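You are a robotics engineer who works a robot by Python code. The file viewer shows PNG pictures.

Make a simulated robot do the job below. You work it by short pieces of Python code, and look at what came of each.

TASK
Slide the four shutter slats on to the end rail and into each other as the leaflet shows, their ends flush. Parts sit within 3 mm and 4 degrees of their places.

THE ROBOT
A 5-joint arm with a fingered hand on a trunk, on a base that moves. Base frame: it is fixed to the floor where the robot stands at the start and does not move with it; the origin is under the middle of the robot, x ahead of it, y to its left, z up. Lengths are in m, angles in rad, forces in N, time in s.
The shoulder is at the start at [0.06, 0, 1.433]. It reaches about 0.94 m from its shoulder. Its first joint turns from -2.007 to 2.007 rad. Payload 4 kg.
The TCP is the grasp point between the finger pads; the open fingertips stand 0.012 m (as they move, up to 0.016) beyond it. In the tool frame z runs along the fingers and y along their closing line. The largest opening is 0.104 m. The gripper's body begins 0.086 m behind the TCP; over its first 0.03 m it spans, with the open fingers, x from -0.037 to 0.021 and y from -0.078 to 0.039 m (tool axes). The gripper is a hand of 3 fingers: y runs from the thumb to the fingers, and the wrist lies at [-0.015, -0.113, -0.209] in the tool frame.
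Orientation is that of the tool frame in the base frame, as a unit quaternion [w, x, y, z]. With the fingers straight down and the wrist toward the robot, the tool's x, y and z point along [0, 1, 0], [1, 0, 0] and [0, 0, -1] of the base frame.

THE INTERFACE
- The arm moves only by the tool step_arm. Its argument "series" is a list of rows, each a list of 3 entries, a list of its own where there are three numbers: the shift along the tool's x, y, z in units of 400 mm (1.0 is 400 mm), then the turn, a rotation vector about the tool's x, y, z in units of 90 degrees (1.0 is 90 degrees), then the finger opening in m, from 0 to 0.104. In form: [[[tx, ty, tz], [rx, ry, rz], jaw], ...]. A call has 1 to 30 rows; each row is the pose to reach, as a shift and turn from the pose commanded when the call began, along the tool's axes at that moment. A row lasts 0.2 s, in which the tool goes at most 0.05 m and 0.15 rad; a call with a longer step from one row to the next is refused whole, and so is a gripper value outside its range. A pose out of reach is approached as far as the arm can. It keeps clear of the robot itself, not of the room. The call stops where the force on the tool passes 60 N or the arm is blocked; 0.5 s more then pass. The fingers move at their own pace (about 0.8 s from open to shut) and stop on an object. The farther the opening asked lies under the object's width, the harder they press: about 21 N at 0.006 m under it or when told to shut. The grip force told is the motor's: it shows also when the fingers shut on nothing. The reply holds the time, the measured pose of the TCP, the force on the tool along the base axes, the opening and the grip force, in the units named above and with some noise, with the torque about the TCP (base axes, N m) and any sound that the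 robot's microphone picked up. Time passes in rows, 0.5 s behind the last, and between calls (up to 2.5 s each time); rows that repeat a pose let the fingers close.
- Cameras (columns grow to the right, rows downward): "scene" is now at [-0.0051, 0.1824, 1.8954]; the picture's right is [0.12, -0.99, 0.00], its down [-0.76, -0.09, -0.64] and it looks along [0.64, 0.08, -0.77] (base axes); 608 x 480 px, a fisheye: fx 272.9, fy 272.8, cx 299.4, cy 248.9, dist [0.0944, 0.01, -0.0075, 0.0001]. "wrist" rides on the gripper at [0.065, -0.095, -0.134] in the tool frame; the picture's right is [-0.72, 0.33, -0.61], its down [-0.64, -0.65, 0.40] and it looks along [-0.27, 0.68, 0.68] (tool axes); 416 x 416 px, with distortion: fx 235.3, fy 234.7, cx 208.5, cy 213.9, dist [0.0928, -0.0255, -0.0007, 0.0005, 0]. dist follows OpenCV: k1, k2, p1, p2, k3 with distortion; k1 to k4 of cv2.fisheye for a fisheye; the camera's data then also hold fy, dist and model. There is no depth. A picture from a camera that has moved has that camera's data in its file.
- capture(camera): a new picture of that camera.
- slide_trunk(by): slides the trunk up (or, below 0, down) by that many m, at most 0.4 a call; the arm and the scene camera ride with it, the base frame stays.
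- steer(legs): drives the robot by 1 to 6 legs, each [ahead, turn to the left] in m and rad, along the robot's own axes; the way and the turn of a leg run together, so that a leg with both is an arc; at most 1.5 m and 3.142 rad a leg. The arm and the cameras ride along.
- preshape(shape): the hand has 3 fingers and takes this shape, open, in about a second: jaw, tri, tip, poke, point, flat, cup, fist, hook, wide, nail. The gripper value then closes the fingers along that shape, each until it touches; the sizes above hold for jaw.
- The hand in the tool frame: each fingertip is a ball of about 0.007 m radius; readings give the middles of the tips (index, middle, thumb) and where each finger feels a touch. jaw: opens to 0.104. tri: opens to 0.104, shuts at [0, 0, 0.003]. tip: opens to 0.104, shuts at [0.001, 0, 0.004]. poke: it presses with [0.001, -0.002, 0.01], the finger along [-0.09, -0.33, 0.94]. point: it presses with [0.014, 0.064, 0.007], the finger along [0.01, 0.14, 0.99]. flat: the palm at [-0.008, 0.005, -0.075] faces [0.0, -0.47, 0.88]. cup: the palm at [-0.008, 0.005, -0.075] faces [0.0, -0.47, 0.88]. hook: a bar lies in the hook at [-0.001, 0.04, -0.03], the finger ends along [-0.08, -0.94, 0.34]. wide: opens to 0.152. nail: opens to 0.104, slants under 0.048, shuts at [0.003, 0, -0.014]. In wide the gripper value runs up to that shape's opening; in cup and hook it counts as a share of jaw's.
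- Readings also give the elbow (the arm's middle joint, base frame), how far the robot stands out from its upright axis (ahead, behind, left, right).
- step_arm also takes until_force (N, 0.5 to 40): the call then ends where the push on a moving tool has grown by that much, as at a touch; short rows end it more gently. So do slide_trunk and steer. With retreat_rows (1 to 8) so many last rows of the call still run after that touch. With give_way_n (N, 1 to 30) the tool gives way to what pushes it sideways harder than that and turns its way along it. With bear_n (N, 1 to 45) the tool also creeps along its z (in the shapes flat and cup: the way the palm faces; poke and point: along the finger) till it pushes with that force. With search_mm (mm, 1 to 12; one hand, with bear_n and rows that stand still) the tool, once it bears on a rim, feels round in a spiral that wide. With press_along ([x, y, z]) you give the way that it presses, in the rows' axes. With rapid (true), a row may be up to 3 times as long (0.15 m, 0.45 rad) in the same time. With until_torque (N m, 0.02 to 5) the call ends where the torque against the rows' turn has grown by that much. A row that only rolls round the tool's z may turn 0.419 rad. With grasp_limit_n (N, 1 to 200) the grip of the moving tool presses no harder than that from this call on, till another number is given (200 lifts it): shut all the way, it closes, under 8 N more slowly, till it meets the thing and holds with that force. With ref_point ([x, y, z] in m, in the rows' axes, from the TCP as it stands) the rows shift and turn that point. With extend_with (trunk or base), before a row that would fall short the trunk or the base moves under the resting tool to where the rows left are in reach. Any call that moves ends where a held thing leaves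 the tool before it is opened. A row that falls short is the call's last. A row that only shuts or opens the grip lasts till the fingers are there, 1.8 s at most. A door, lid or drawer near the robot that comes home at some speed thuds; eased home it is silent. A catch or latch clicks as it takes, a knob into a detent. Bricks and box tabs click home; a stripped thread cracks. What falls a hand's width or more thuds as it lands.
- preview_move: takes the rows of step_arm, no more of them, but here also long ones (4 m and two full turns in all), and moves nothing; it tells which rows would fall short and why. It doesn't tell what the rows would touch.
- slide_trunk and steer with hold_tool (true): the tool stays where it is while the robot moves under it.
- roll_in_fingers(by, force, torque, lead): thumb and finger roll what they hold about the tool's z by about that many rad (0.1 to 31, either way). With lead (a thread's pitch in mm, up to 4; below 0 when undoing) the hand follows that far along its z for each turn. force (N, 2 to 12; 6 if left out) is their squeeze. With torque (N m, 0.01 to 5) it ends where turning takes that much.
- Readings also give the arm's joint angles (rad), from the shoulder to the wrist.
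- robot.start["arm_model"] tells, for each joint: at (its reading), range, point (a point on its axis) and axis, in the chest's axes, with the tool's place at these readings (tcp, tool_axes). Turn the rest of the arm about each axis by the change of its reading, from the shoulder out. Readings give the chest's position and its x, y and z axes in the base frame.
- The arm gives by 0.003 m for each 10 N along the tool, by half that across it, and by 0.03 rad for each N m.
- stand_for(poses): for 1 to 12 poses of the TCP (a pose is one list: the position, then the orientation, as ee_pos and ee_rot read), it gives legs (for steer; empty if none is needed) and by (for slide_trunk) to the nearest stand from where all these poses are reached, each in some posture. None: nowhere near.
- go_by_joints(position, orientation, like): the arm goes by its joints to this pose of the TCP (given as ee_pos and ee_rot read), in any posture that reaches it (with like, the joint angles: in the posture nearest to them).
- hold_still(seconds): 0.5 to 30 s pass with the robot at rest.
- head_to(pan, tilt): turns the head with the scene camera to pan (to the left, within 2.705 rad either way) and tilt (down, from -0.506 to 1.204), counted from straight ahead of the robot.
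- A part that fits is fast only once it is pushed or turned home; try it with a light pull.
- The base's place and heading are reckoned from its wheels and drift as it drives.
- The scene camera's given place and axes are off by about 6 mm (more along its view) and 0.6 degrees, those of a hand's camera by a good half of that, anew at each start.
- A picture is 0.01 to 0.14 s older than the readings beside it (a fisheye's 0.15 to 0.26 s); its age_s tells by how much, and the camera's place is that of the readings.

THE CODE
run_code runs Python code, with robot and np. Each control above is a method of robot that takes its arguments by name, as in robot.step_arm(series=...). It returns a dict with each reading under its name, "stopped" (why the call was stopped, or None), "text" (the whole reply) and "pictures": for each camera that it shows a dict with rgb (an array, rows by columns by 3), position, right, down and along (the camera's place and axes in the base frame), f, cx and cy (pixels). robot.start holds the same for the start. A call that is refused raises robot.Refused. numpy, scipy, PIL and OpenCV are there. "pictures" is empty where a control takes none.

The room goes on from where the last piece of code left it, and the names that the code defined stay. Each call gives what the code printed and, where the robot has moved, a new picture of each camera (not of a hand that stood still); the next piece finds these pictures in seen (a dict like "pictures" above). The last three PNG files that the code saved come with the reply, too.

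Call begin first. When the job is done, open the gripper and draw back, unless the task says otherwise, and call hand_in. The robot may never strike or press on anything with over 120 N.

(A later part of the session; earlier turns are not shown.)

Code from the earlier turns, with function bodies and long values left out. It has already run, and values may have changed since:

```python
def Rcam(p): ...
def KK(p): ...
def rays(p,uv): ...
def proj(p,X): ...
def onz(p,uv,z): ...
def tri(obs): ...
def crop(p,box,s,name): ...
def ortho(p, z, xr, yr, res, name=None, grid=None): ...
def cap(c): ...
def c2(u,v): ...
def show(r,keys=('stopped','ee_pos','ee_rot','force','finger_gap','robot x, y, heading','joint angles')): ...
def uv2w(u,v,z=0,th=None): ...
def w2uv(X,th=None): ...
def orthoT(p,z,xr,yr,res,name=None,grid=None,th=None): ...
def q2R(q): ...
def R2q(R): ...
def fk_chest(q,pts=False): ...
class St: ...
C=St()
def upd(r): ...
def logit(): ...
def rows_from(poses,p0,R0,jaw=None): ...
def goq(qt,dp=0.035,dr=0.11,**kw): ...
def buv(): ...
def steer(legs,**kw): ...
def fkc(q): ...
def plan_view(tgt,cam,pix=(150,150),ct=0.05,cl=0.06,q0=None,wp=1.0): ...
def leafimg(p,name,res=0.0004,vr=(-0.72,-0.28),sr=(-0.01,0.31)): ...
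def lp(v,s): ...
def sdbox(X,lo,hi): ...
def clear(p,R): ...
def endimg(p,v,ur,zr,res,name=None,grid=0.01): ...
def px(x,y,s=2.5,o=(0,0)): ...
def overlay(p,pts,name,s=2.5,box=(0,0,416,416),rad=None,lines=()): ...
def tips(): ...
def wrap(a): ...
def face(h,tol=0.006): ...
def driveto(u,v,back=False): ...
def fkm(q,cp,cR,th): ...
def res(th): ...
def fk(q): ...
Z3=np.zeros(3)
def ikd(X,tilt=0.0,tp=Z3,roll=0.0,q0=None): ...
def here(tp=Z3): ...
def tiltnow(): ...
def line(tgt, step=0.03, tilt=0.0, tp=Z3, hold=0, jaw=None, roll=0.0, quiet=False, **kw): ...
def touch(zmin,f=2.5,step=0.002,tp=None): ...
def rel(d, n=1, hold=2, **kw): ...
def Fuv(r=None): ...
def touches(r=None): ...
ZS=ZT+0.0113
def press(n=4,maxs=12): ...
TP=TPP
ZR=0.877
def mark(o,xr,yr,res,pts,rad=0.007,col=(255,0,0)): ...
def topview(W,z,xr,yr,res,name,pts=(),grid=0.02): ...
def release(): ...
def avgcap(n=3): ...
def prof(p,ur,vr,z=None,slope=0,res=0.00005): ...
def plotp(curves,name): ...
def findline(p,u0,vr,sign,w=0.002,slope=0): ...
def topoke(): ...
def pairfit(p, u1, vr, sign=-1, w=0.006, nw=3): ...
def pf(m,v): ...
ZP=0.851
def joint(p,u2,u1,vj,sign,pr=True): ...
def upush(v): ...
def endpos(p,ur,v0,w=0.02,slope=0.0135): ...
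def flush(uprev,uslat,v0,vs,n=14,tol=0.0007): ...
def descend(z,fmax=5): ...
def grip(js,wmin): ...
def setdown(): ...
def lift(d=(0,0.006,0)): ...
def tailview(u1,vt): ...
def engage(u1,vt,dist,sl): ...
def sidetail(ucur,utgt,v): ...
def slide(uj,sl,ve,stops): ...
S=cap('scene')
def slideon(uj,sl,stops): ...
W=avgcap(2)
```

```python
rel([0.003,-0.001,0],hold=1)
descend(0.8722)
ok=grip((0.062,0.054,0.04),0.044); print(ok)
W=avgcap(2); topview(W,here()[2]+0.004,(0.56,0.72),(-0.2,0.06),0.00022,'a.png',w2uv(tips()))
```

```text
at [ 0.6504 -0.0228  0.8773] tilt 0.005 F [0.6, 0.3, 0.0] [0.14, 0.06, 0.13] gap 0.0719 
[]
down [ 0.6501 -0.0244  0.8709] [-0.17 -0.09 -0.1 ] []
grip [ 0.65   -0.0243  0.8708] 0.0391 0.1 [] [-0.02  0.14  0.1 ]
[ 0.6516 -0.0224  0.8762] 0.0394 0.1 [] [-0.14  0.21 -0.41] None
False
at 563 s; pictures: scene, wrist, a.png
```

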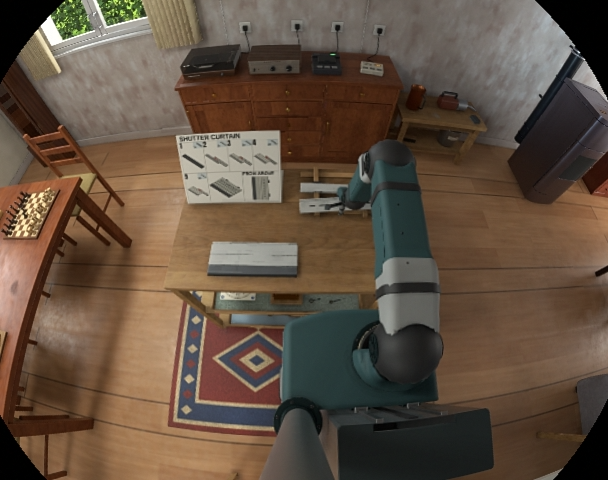

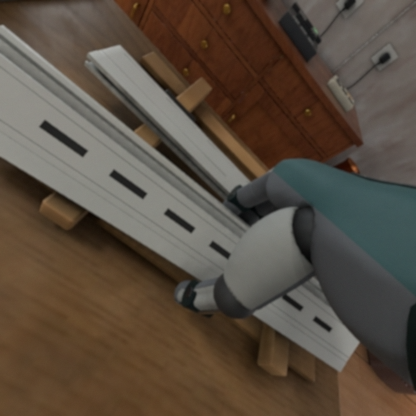

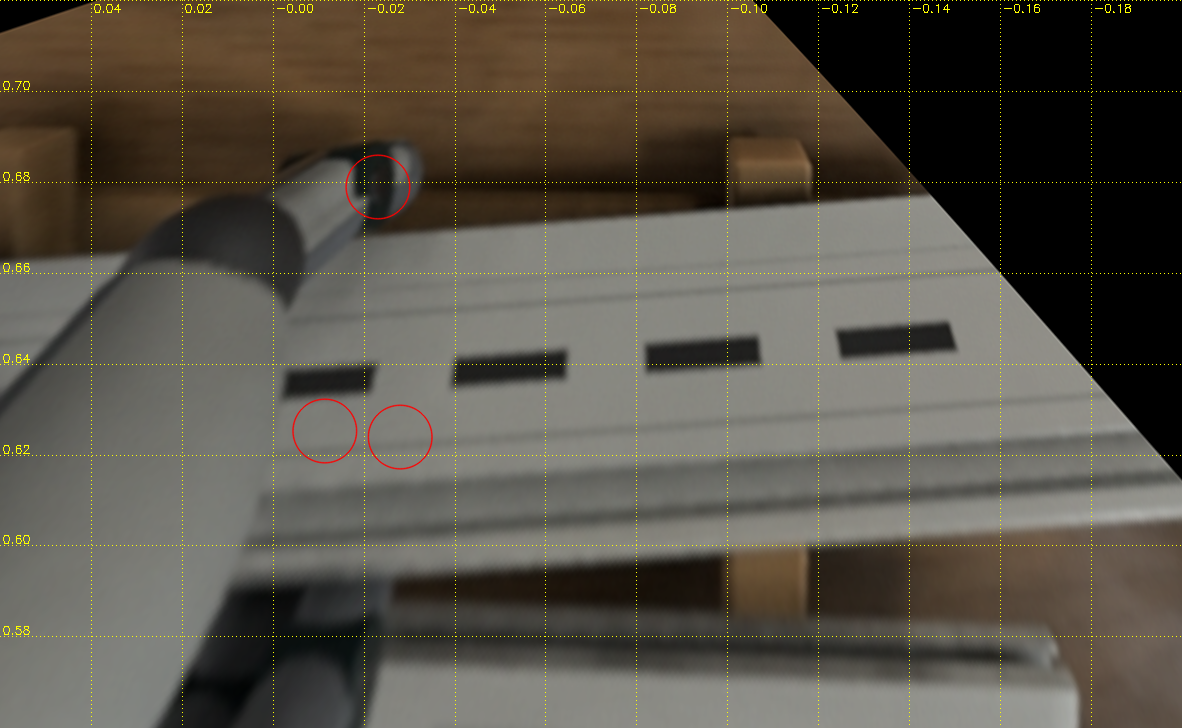

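```python
rel([0,0,-0.004],n=2,hold=1)
for j in (0.046,0.052,0.058,0.064,0.070):
    C.jaw=j; r=rel([0,0,0],hold=2); print(here(),r['finger_gap'],touches(),Fuv())
W=avgcap(2); topview(W,ZR,(0.56,0.72),(-0.2,0.06),0.00022,'a.png',w2uv(tips()))
```

```text
[ 0.6503 -0.0234  0.8707] 0.0459 [] [ 0.1   0.21 -0.46]
[ 0.6503 -0.0234  0.8707] 0.0506 [] [ 0.18 -0.16 -0.31]
[ 0.6503 -0.0234  0.8707] 0.0562 [] [ 0.14  0.29 -0.44]
[ 0.6504 -0.0233  0.8708] 0.0631 [] [ 0.1  -0.09 -0.36]
[ 0.6504 -0.0233  0.8708] 0.0696 [] [0.47 0.03 0.03]
at 568 s; pictures: scene, wrist, a.png
```

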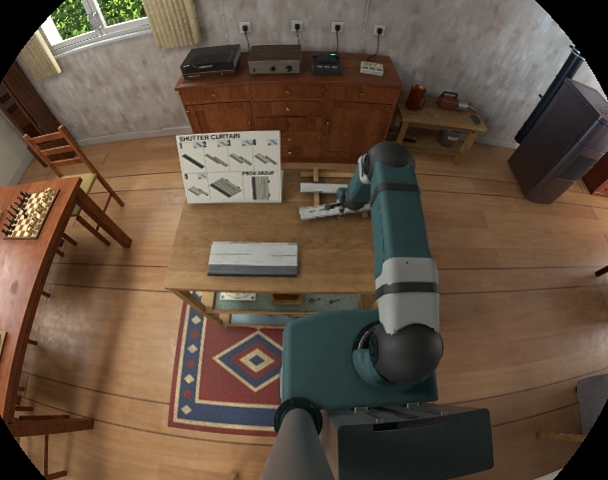

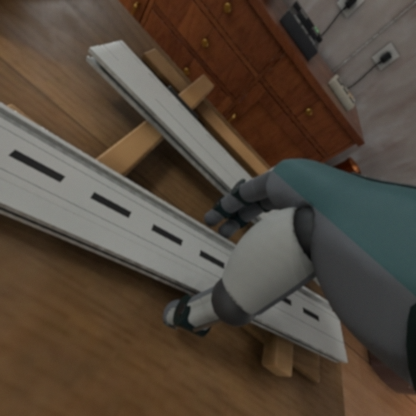

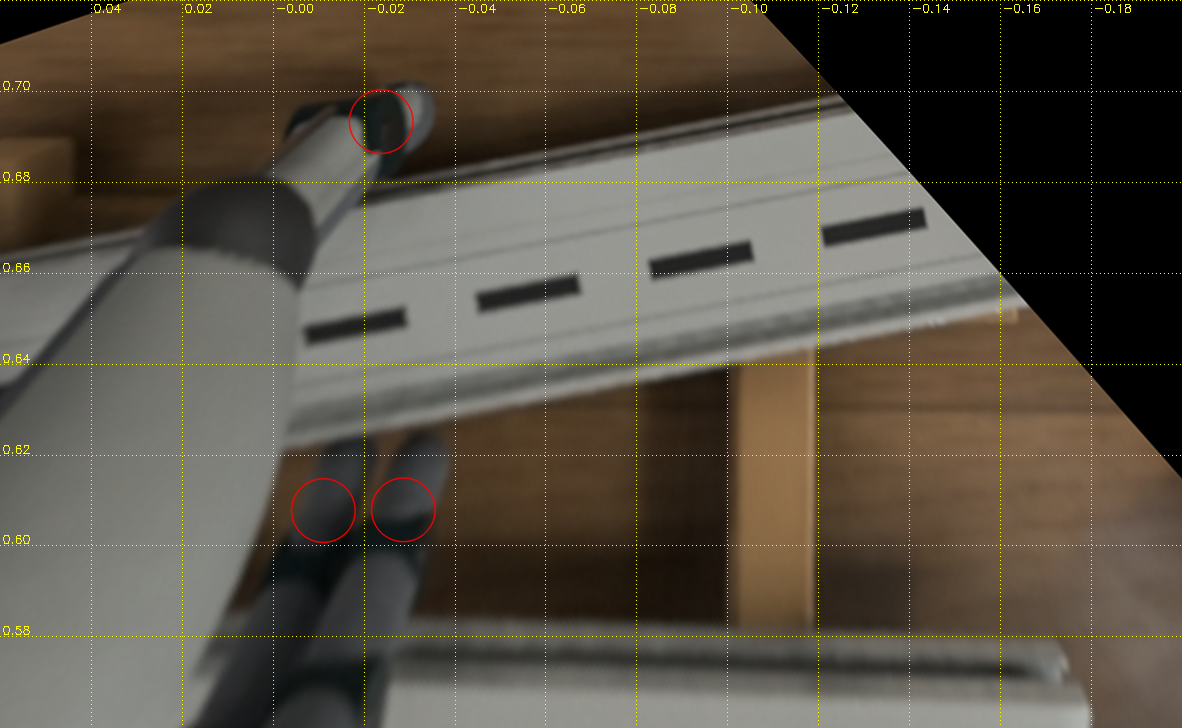

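```python
def setz(z,tol=0.0006):
    for i in range(8):
        hs=[here()[2]]+[ (upd(robot.hold_still(seconds=0.5)),here()[2])[1]]
        d=z-np.mean(hs)
        if abs(d)<tol: break
        rel([0,0,float(np.clip(d*0.8,-0.003,0.003))],hold=2)
    print('z',here(),Fuv())
rel([0,0,0.006],hold=1); setz(0.8732)
for j in (0.064,0.058,0.052,0.046,0.04):
    C.jaw=j; r=rel([0,0,0],hold=2,grasp_limit_n=12); print(here(),r['finger_gap'],r['grasp_force'],touches(),Fuv())
W=avgcap(2); topview(W,ZR,(0.56,0.72),(-0.2,0.06),0.00022,'a.png',w2uv(tips()))
```

```text
z [ 0.6517 -0.0231  0.8736] [ 0.22  0.16 -0.04]
[ 0.6517 -0.0231  0.8736] 0.0636 0.1 [] [-0.23  0.06 -0.05]
[ 0.6519 -0.0234  0.8738] 0.0581 0.1 [] [ 0.07 -0.08  0.06]
[ 0.6519 -0.0235  0.8739] 0.0519 1.4 ['touch: [[0.0047, 0.0262, 0.004], [-0.0119, 0.0297, 0.0047], [0.001, -0.0273, 0.0029]]'] [-0.17  0.09  0.28]
[ 0.652  -0.0235  0.8738] 0.0489 11.9 ['touch: [[0.0052, 0.0257, 0.0042], [-0.0115, 0.0294, 0.0047], [0.0004, -0.027, 0.003]]'] [-0.12 -0.04  0.03]
[ 0.652  -0.0235  0.8738] 0.049 12.0 ['touch: [[0.0047, 0.0265, 0.004], [-0.0127, 0.0285, 0.0035], [0.0016, -0.0276, 0.0027]]'] [-0.12  0.46 -0.02]
at 578 s; pictures: scene, wrist, a.png
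```

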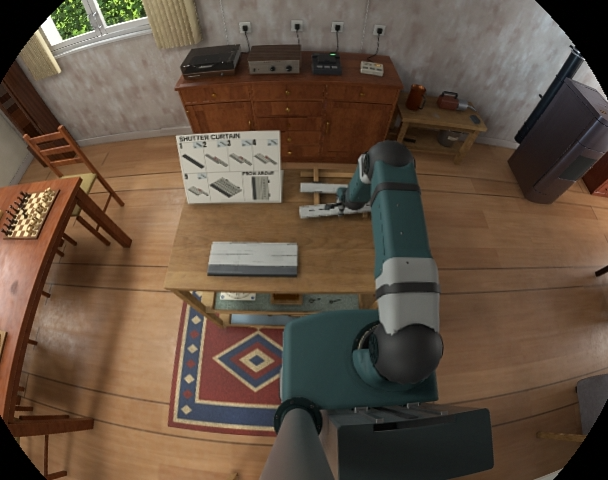

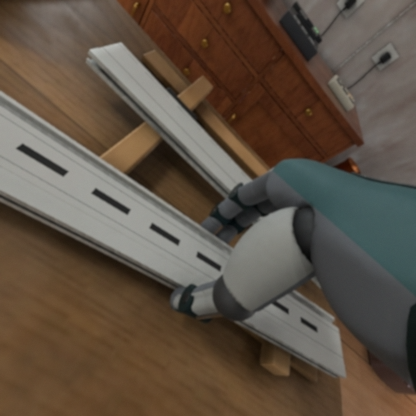

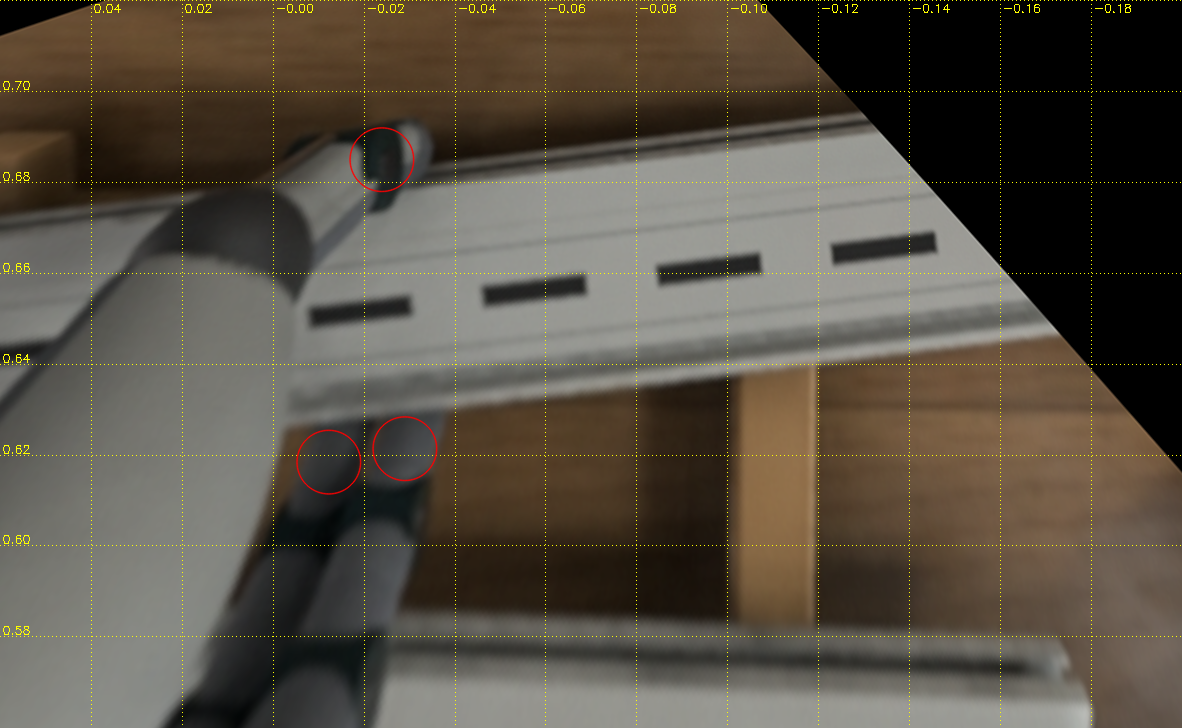

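```python
for i in range(3):
    r=rel([0,0,0.004],n=2,hold=2); print(here(),r['finger_gap'],r['grasp_force'],touches(),Fuv(),r['stopped'])
    if r['finger_gap']<0.044: break
W=avgcap(2); topview(W,here()[2]+0.003,(0.56,0.72),(-0.2,0.06),0.00022,'a.png',w2uv(tips()))
```

```text
[ 0.6505 -0.0232  0.8768] 0.0489 12.2 ['touch: [[0.0053, 0.0266, 0.0037], [-0.0123, 0.0285, 0.0042], [0.0001, -0.0276, 0.0029]]'] [ 0.12  0.01 -0.85] None
[ 0.6514 -0.0233  0.8807] 0.0489 11.8 ['touch: [[0.0041, 0.026, 0.0039], [-0.0127, 0.0298, 0.0038], [0.0004, -0.0279, 0.0036]]'] [ 0.5  -0.26 -0.78] None
[ 0.6512 -0.0228  0.8864] 0.0489 12.4 ['touch: [[0.0051, 0.0269, 0.0033], [-0.0118, 0.0284, 0.004], [0.0004, -0.0279, 0.0027]]'] [-0.14  0.19 -0.55] None
at 581 s; pictures: scene, wrist, a.png
```

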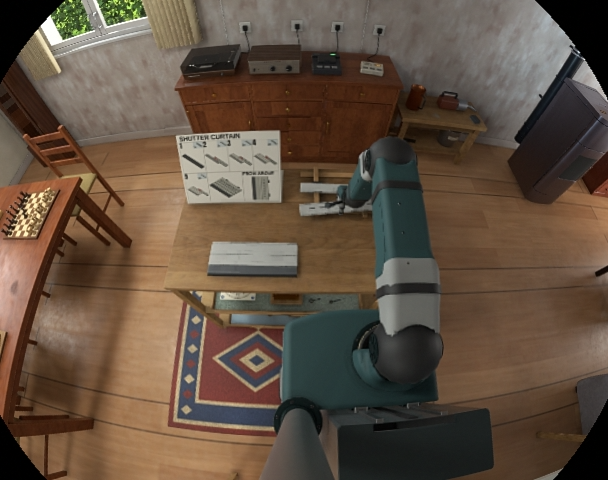

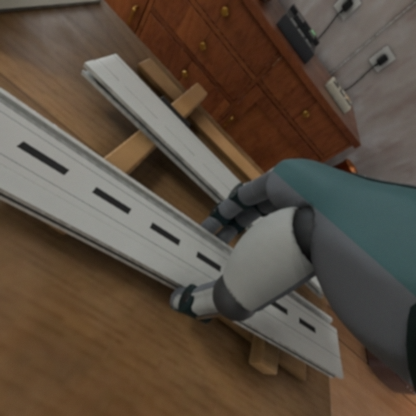

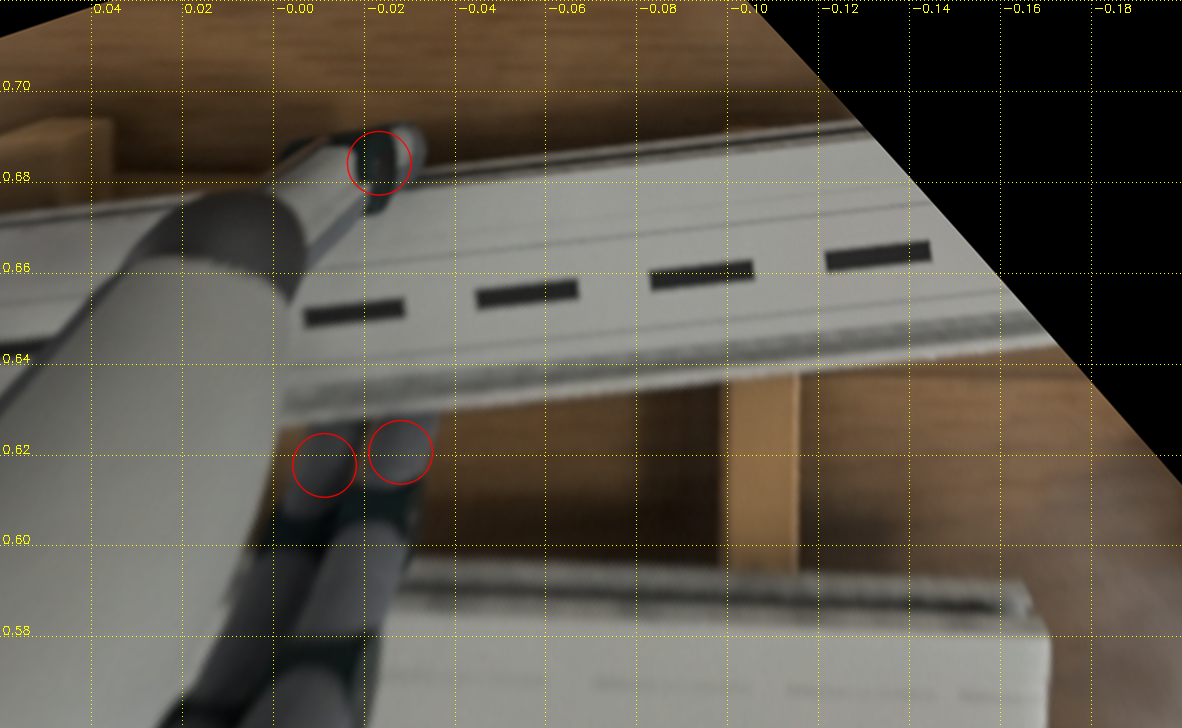

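```python
def rollfor(tgt,yaw):
    X=uv2w(*tgt); rs=np.linspace(-0.2,0.2,5); ys=[]
    for ro in rs:
        x=w2uv(fk(ikd(X,0,Z3,ro))[1][:,0]); ys.append(x[0]/x[1])
    return float(np.interp(yaw,ys,rs))
ro=rollfor([0.786,-0.02,0.852],0.15); print(ro)
line([0.655,-0.022,0.905],step=0.008)
line([0.75,-0.02,0.90],step=0.015); print(touches())
line([0.786,-0.02,0.872],step=0.008,roll=ro,hold=2); print(touches())
setdown()
W=avgcap(2); topview(W,ZS+0.001,(0.72,0.86),(-0.25,0.05),0.00025,'a.png',w2uv(tips()))
```

```text
0.13839282855892834
at [ 0.6559 -0.022   0.9045] tilt -0.006 F [0.4, -0.5, -0.7]  gap 0.0489 
at [ 0.7488 -0.0201  0.8992] tilt 0.003 F [0.0, 0.0, -0.6]  gap 0.0489 
['touch: [[0.005, 0.0262, 0.0037], [-0.012, 0.0278, 0.0037], [0.0008, -0.0285, 0.0028]]']
at [ 0.787  -0.0205  0.8715] tilt 0.001 F [0.0, -0.2, -0.4] [-0.23, 0.08, -1.07] gap 0.0489 
['touch: [[0.0053, 0.0264, 0.0034], [-0.0123, 0.0299, 0.0045], [0.0009, -0.0281, 0.0029]]']
at [ 0.7862 -0.0198  0.8573] tilt 0.001 F [0.6, 0.0, 0.1] [-0.62, -0.05, -0.49] gap 0.0486 
[ 0.7864 -0.0203  0.853 ] [-0.61 -0.37  1.51] ['touch: [[0.0055, 0.0259, 0.0036], [-0.0112, 0.0294, 0.006], [0.0008, -0.0274, 0.0034]]']
at 590 s; pictures: scene, wrist, a.png
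```

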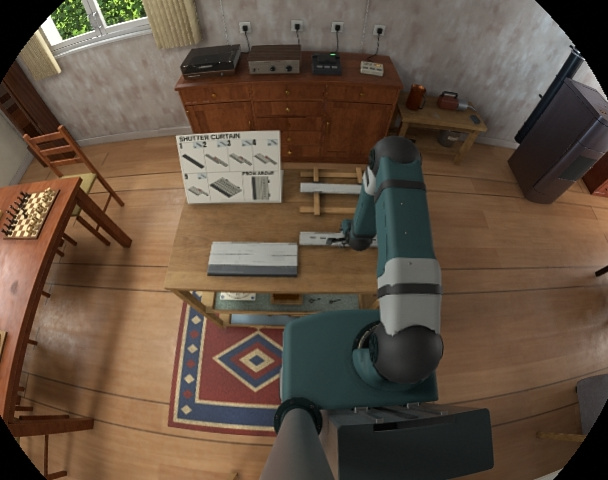

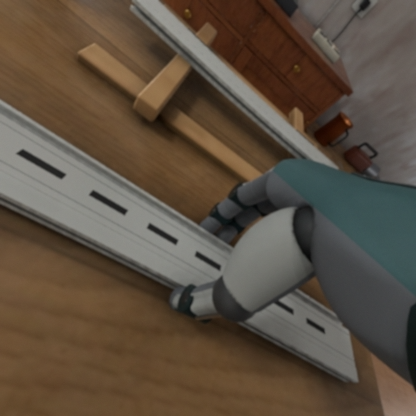

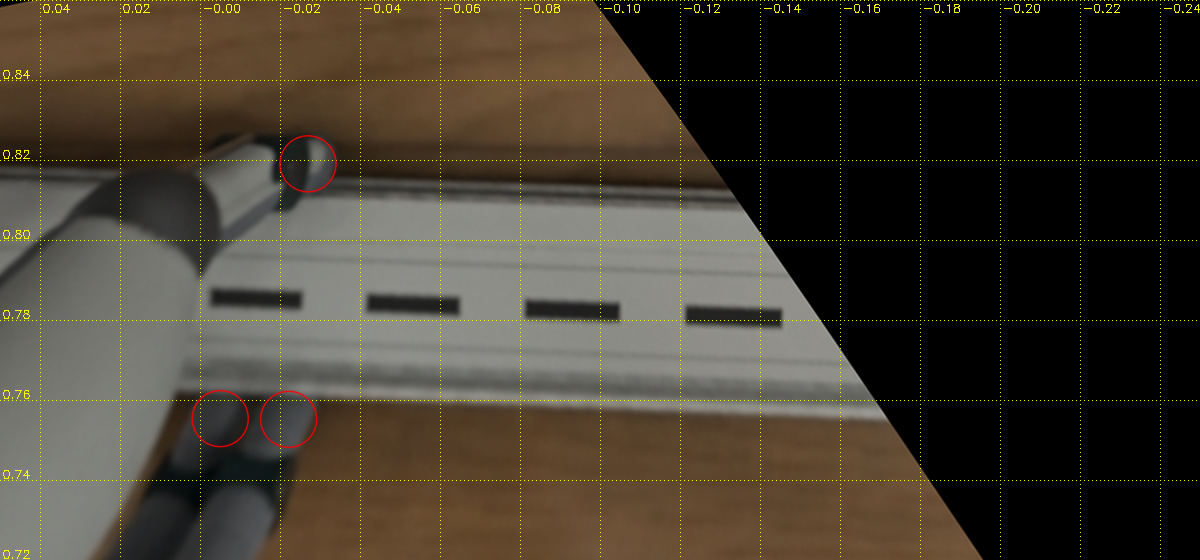

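```python
release()
line([0.77,-0.10,0.93]); topoke()
line([0.772,-0.155,0.88],tp=TP,hold=3)
W=avgcap(); topview(W,ZS,(0.735,0.865),(-0.29,-0.10),0.00015,'a.png')
plotp([prof(W,(0.75,0.83),(-0.175,-0.15)),prof(W,(0.75,0.83),(-0.225,-0.203))],'b.png')
```

```text
at [ 0.7695 -0.0994  0.9286] tilt -0.001 F [0.3, -0.3, -0.2]  gap 0.0631 
[[0.0024, -0.0018, 0.003], [-0.0089, -0.0043, -0.0473], [0.0061, -0.0026, -0.0413]]
at [ 0.773  -0.1561  0.8818] tilt -0.000 F [-0.3, -0.1, -0.4] [0.19, 0.07, -0.25] gap 0.0001
at 607 s; pictures: scene, wrist, a.png, b.png
```

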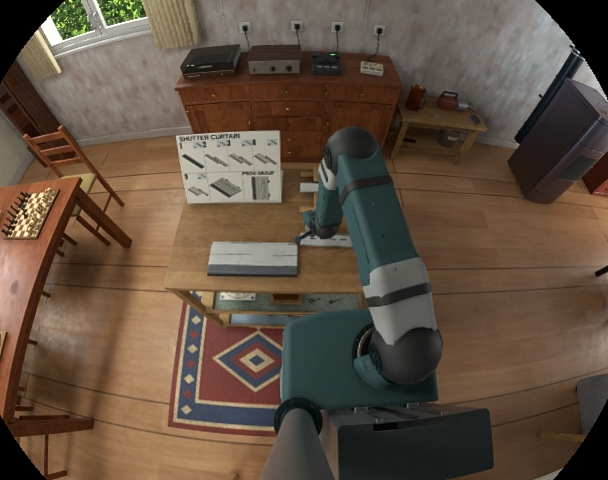

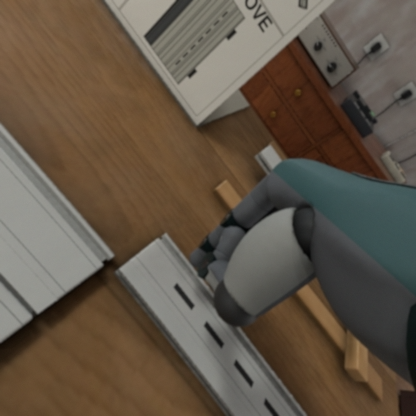

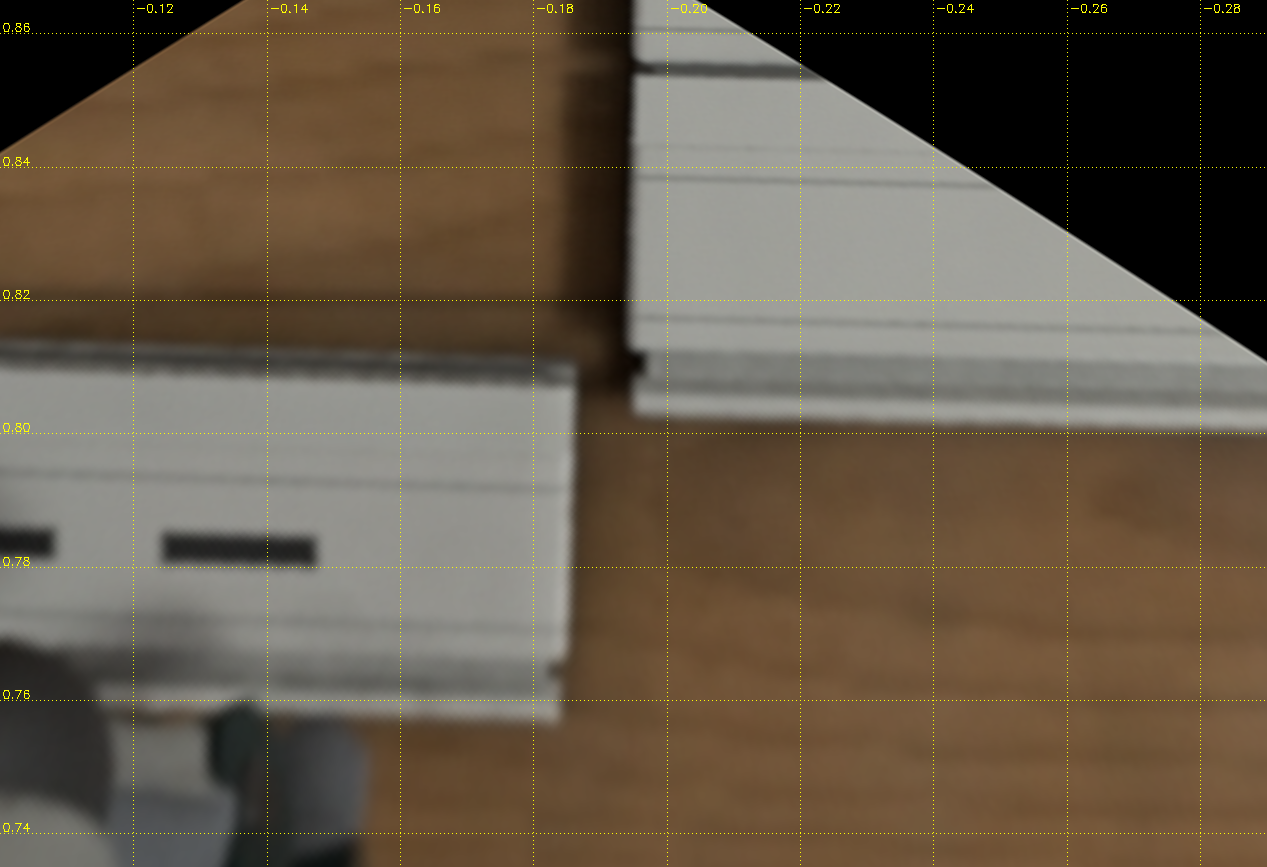

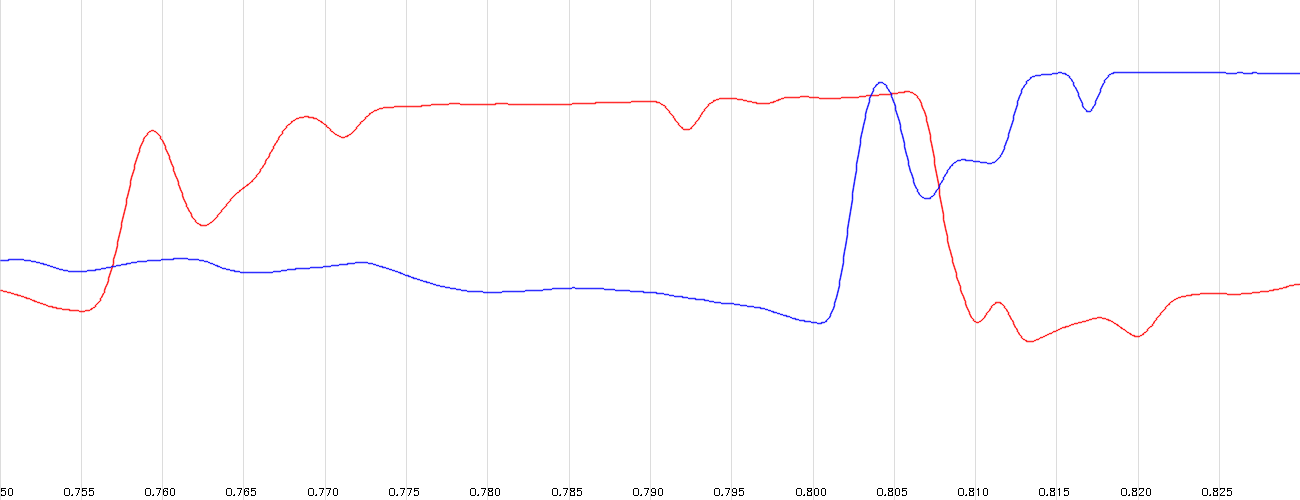

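```python
def nudge(u2,u1,vj=-0.195,stop=0.0007):
    line([u1-0.048,-0.15,0.878],tp=TP,quiet=True); line([u1-0.048,-0.15,ZP],tp=TP,step=0.01,hold=2,quiet=True)
    W=avgcap(2); e,u2,u1,m=joint(W,u2,u1,vj,-1)
    if e>stop: line([m['f'](-0.15)-0.0425,-0.15,ZP],tp=TP,step=0.002,hold=2,quiet=True)
    for i in range(20):
        W=avgcap(2); e,u2,u1,m=joint(W,u2,u1,vj,-1); print('   ',here(TP),touches())
        if e<stop: break
        rel([min(0.0008,max(0.0004,e*0.3)),0,0],hold=1)
    lift((-0.006,0,0)); return e,u2,u1,m
e,u2,u1,m=nudge(0.8172,0.7915)
line([0.775,-0.155,0.88],tp=TP,hold=3)
W=avgcap(); topview(W,ZS,(0.735,0.865),(-0.29,-0.10),0.00015,'a.png'); e,u2,u1,m=joint(W,u2,u1,-0.195,-1)
```

```text
prev 0.8164 (q 9.0 8.7) u 0.7905 slope 0.0314 sp 0.0210 q 4.2 res 0.0000 ERR 2.76 mm
prev 0.8172 (q 7.8 7.8) u 0.7915 slope 0.0323 sp 0.0209 q 3.3 res 0.0000 ERR 2.61 mm
    [ 0.7503 -0.1509  0.8509] []
prev 0.8173 (q 7.9 7.8) u 0.7915 slope 0.0331 sp 0.0209 q 3.5 res 0.0000 ERR 2.66 mm
    [ 0.7503 -0.1509  0.8508] []
prev 0.8171 (q 7.9 7.9) u 0.7920 slope 0.0297 sp 0.0208 q 3.4 res 0.0000 ERR 1.98 mm
    [ 0.7524 -0.151   0.8496] []
prev 0.8179 (q 8.3 8.0) u 0.7937 slope 0.0270 sp 0.0209 q 3.5 res 0.0000 ERR 1.05 mm
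    [ 0.753  -0.15    0.8509] []
prev 0.8177 (q 7.9 7.7) u 0.7938 slope 0.0270 sp 0.0208 q 3.7 res 0.0000 ERR 0.77 mm
    [ 0.7522 -0.1501  0.8509] []
prev 0.8177 (q 8.3 8.1) u 0.7941 slope 0.0270 sp 0.0208 q 3.5 res 0.0000 ERR 0.49 mm
    [ 0.7521 -0.15    0.851 ] []
at [ 0.7746 -0.1542  0.8813] tilt 0.001 F [0.0, 0.1, 0.1] [0.44, 0.09, 0.05] gap 0.0001 
prev 0.8182 (q 5.9 6.0) u 0.7946 slope 0.0279 sp 0.0208 q 3.0 res 0.0000 ERR 0.54 mm
at 615 s; pictures: scene, wrist, a.png
```

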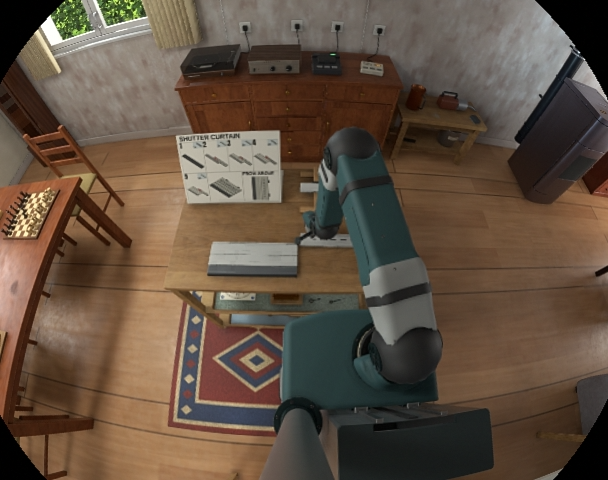

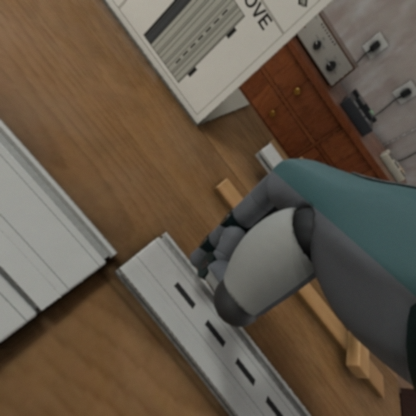

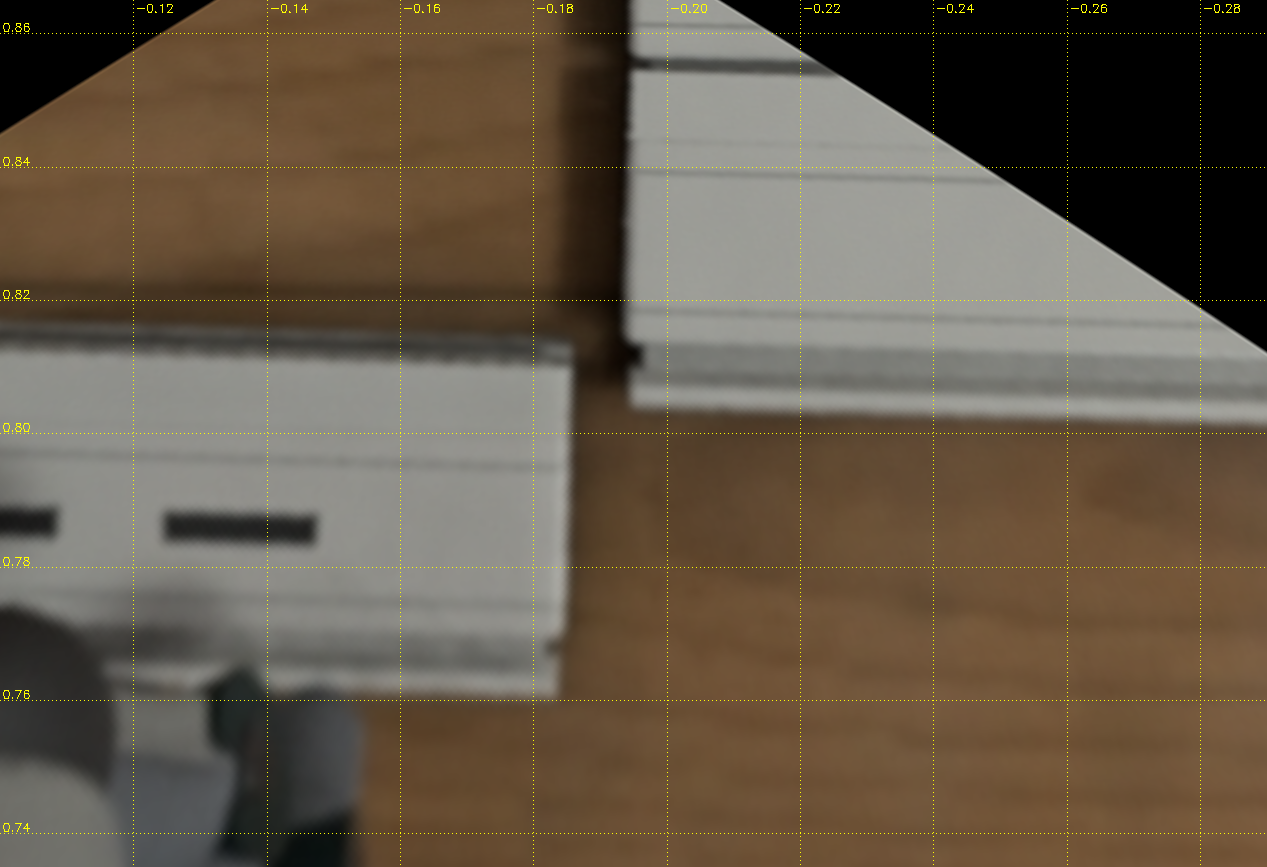

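```python
m,ve=engage(0.802,0.154,0.022,0.022)
line([0.775,-0.16,0.88],tp=TP,hold=3)
W=avgcap(); topview(W,ZS,(0.735,0.865),(-0.29,-0.10),0.00015,'a.png')
print(pf(pairfit(W,0.795,(-0.19,-0.15)),-0.196),pf(pairfit(W,0.839,(-0.24,-0.2)),-0.196))
```

```text
tail u 0.8023 slope 0.0273 sp 0.0211 q 4.5 res 0.0000 end 0.1551 q 45
at [0.7955 0.1399 0.8515] tilt 0.003 F [-1.0, 0.0, 0.2] [-0.01, 0.18, 0.05] gap 0.0001 
   [0.06 0.17 0.05] []
at [ 0.7744 -0.16    0.8811] tilt -0.000 F [0.4, -0.6, 0.2] [0.29, -0.21, -0.21] gap 0.0001 
u 0.7933 slope 0.0281 sp 0.0211 q 2.9 res 0.0000 u 0.8384 slope 0.0262 sp 0.0211 q 5.6 res 0.0000
at 630 s; pictures: scene, wrist, a.png
```

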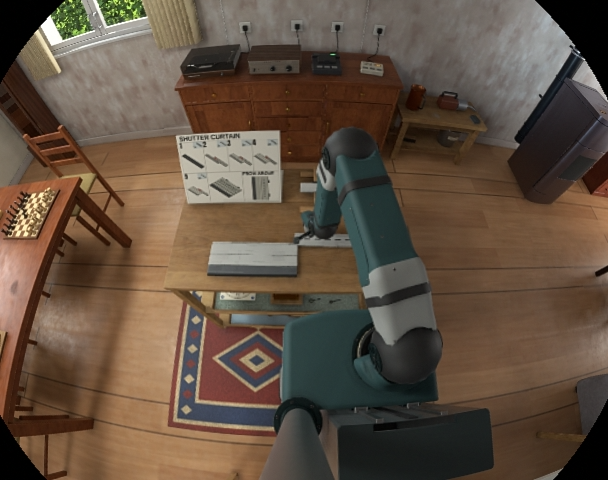

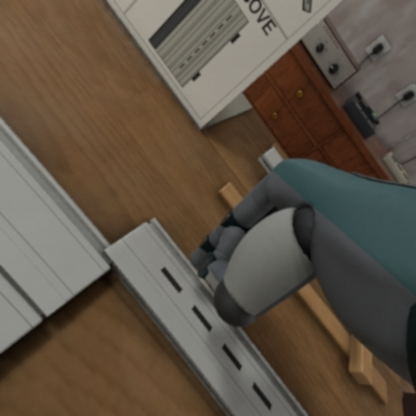

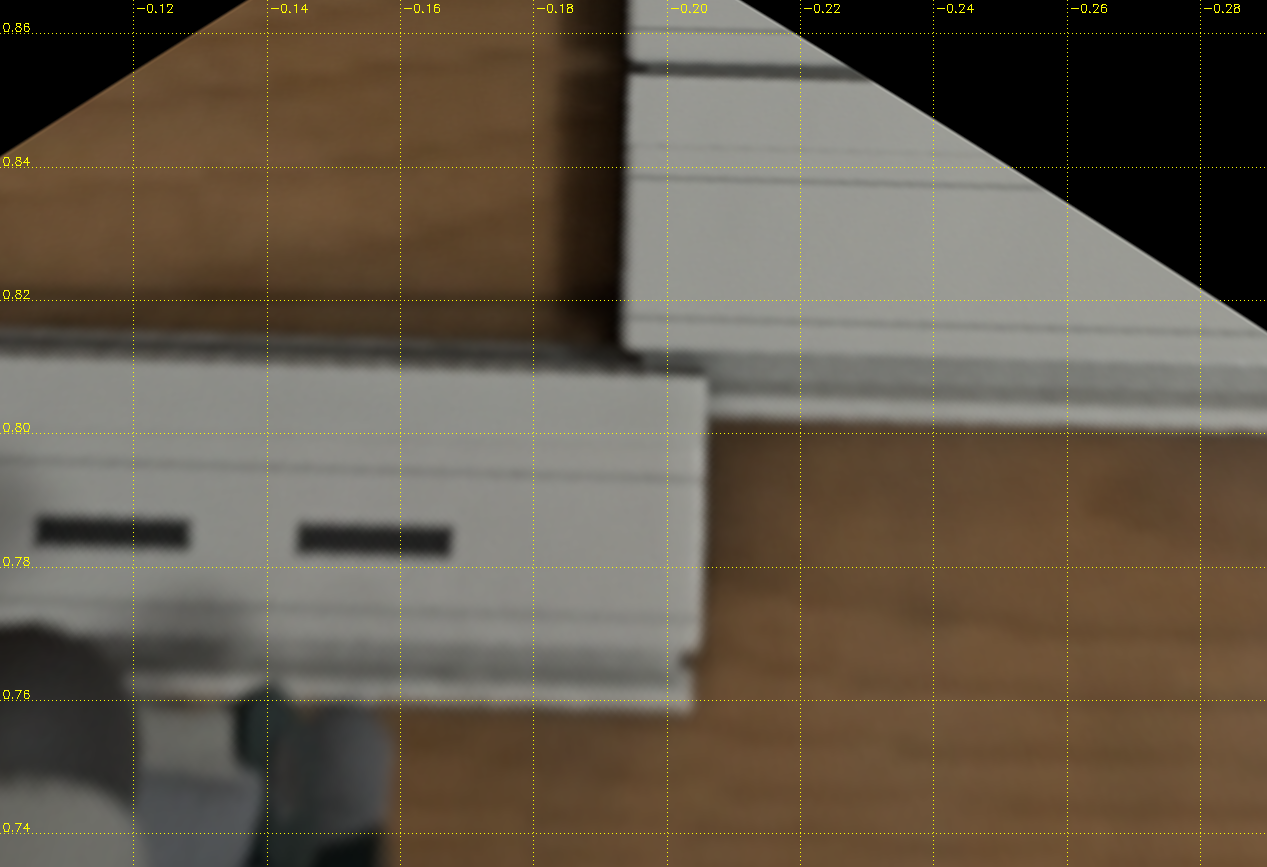

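```python
slide(0.794,0.022,0.133,(0.07,0.0))
S=cap('scene'); orthoT(S,ZS,(0.70,1.05),(-0.75,0.25),0.001,'b.png',0.05)
if not C.r['stopped'] and slideon(0.794,0.022,(-0.09,-0.176)):
    W=avgcap(2); topview(W,ZS,(0.735,0.90),(-0.32,-0.14),0.00018,'a.png',w2uv(tips())[:1])
```

```text
at [0.7931 0.0706 0.8513] tilt -0.002 F [-0.5, 1.1, 0.3] [0.05, 0.23, -0.33] gap 0.0001 
   [ 0.13  0.2  -0.33] []
at [0.7922 0.0015 0.8504] tilt -0.007 F [0.3, -0.2, 0.1] [-0.08, 0.34, -0.24] gap 0.0001 
   [ 0.05  0.35 -0.24] []
at [ 0.7921 -0.0906  0.8497] tilt -0.002 F [-1.0, -0.3, 0.4] [-0.07, 0.32, 0.08] gap 0.0001 
   [0.05 0.32 0.08] []
at [ 0.789  -0.1772  0.8506] tilt 0.002 F [-0.2, 0.6, 0.4] [-0.5, 0.19, -0.05] gap 0.0001 
   [-0.39  0.36 -0.05] ['touch: [[0.0089, 0.0026, 0.0008], -, -]']
at 651 s; pictures: scene, wrist, b.png, a.png
```

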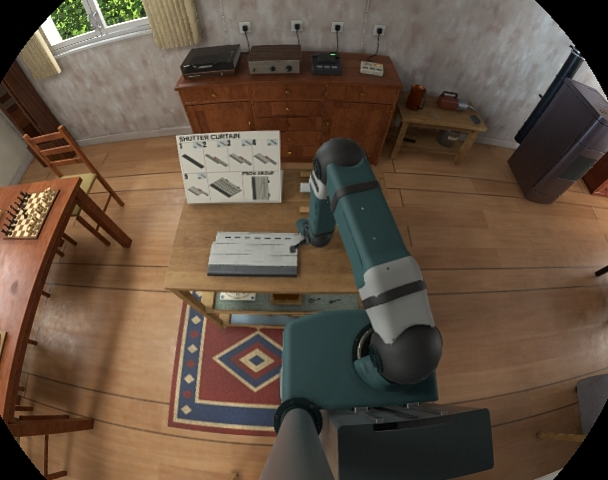

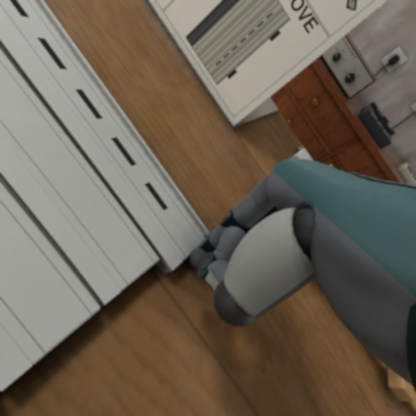

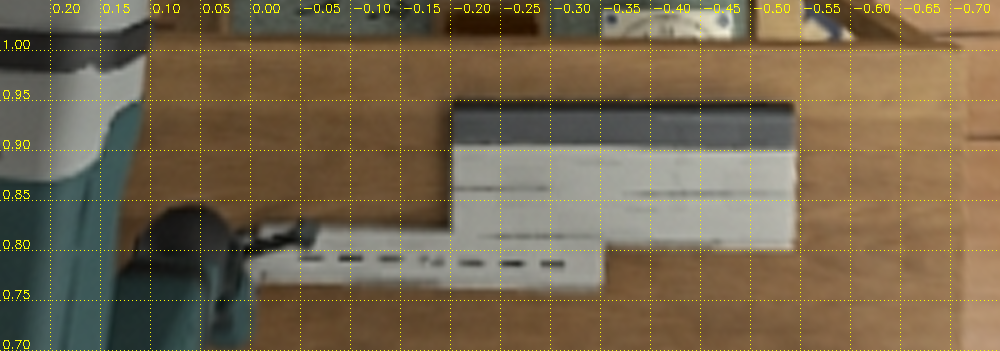

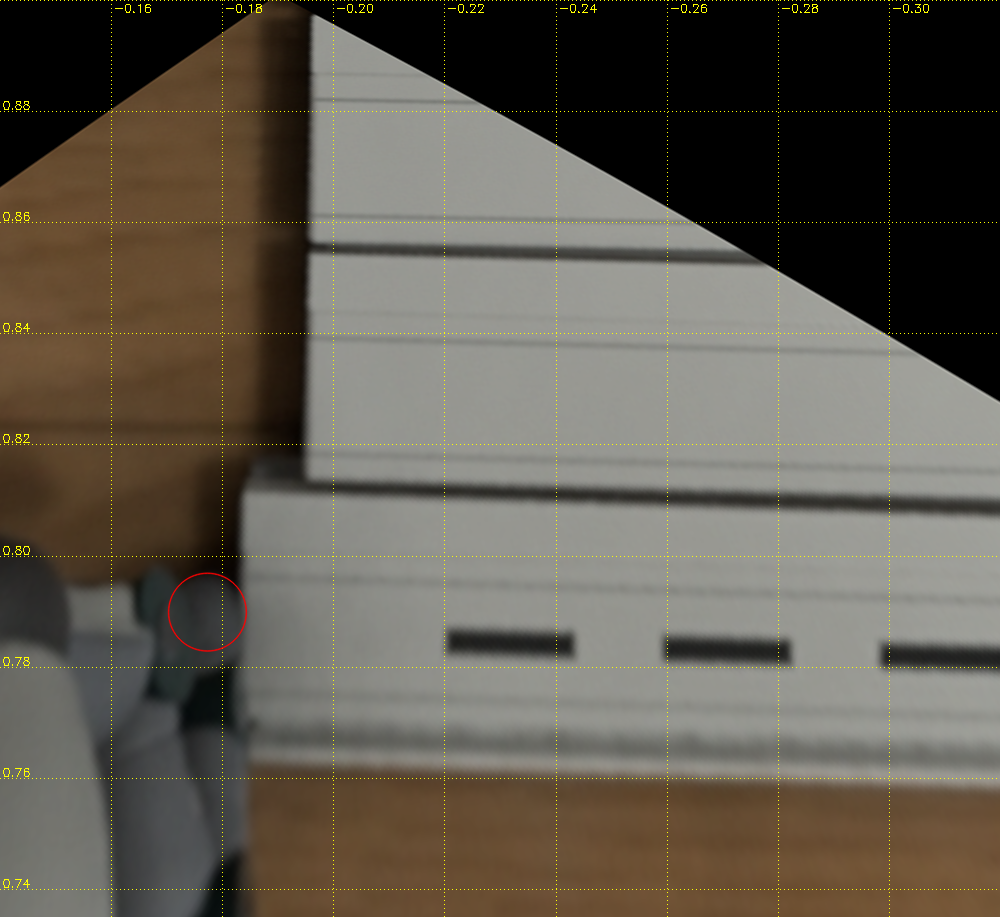

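```python
W,a,b=flush((0.818,0.836),(0.800,0.809),-0.195,-0.184)
lift((0,0.008,0))
line([0.78,-0.19,0.90],tp=TP,hold=3)
W=avgcap(); topview(W,ZS,(0.735,0.90),(-0.34,-0.14),0.00018,'b.png')
print([endpos(W,ur,-0.196,0.008) for ur in ((0.865,0.88),(0.82,0.85),(0.775,0.805))])
line([0.66,-0.06,0.94],tp=TP)
upd(robot.preshape(shape='jaw')); C.jaw=0.104; rel([0,0,0],hold=4)
C.jaw=0.06
line([0.545,-0.020,0.897],step=0.015,hold=5); print(C.r['fingertips'])
W=avgcap(2); topview(W,ZR,(0.46,0.64),(-0.2,0.06),0.00022,'a.png',w2uv(tips()))
```

```text
prev -0.1951 slat -0.1834 proud 11.40 mm q 65 59
prev -0.1948 slat -0.1866 proud 7.90 mm q 62 58
prev -0.1953 slat -0.1911 proud 3.85 mm q 62 59
prev -0.1964 slat -0.1940 proud 2.15 mm q 61 59
prev -0.1957 slat -0.1944 proud 1.00 mm q 63 61
prev -0.1956 slat -0.1945 proud 0.80 mm q 61 60
prev -0.1960 slat -0.1958 proud -0.10 mm q 62 63
at [ 0.7779 -0.1902  0.9008] tilt 0.003 F [0.8, 0.2, -0.8] [0.2, -0.05, 0.12] gap 0.0001 
[(np.float64(-0.19655000000000084), np.float32(68.11914)), (np.float64(-0.1959000000000009), np.float32(59.616653)), (np.float64(-0.19550000000000095), np.float32(50.891357))]
at [ 0.6626 -0.0618  0.9407] tilt 0.003 F [0.2, -0.3, -0.1]  gap 0.0001 
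at [ 0.5434 -0.021   0.896 ] tilt -0.003 F [0.1, -0.2, 1.4] [0.08, -0.09, 0.06] gap 0.0599 
[[0.0057, 0.037, 0.0042], [-0.0115, 0.0372, 0.0041], [0.0007, -0.0374, 0.0029]]
at 665 s; pictures: scene, wrist, b.png, a.png
```

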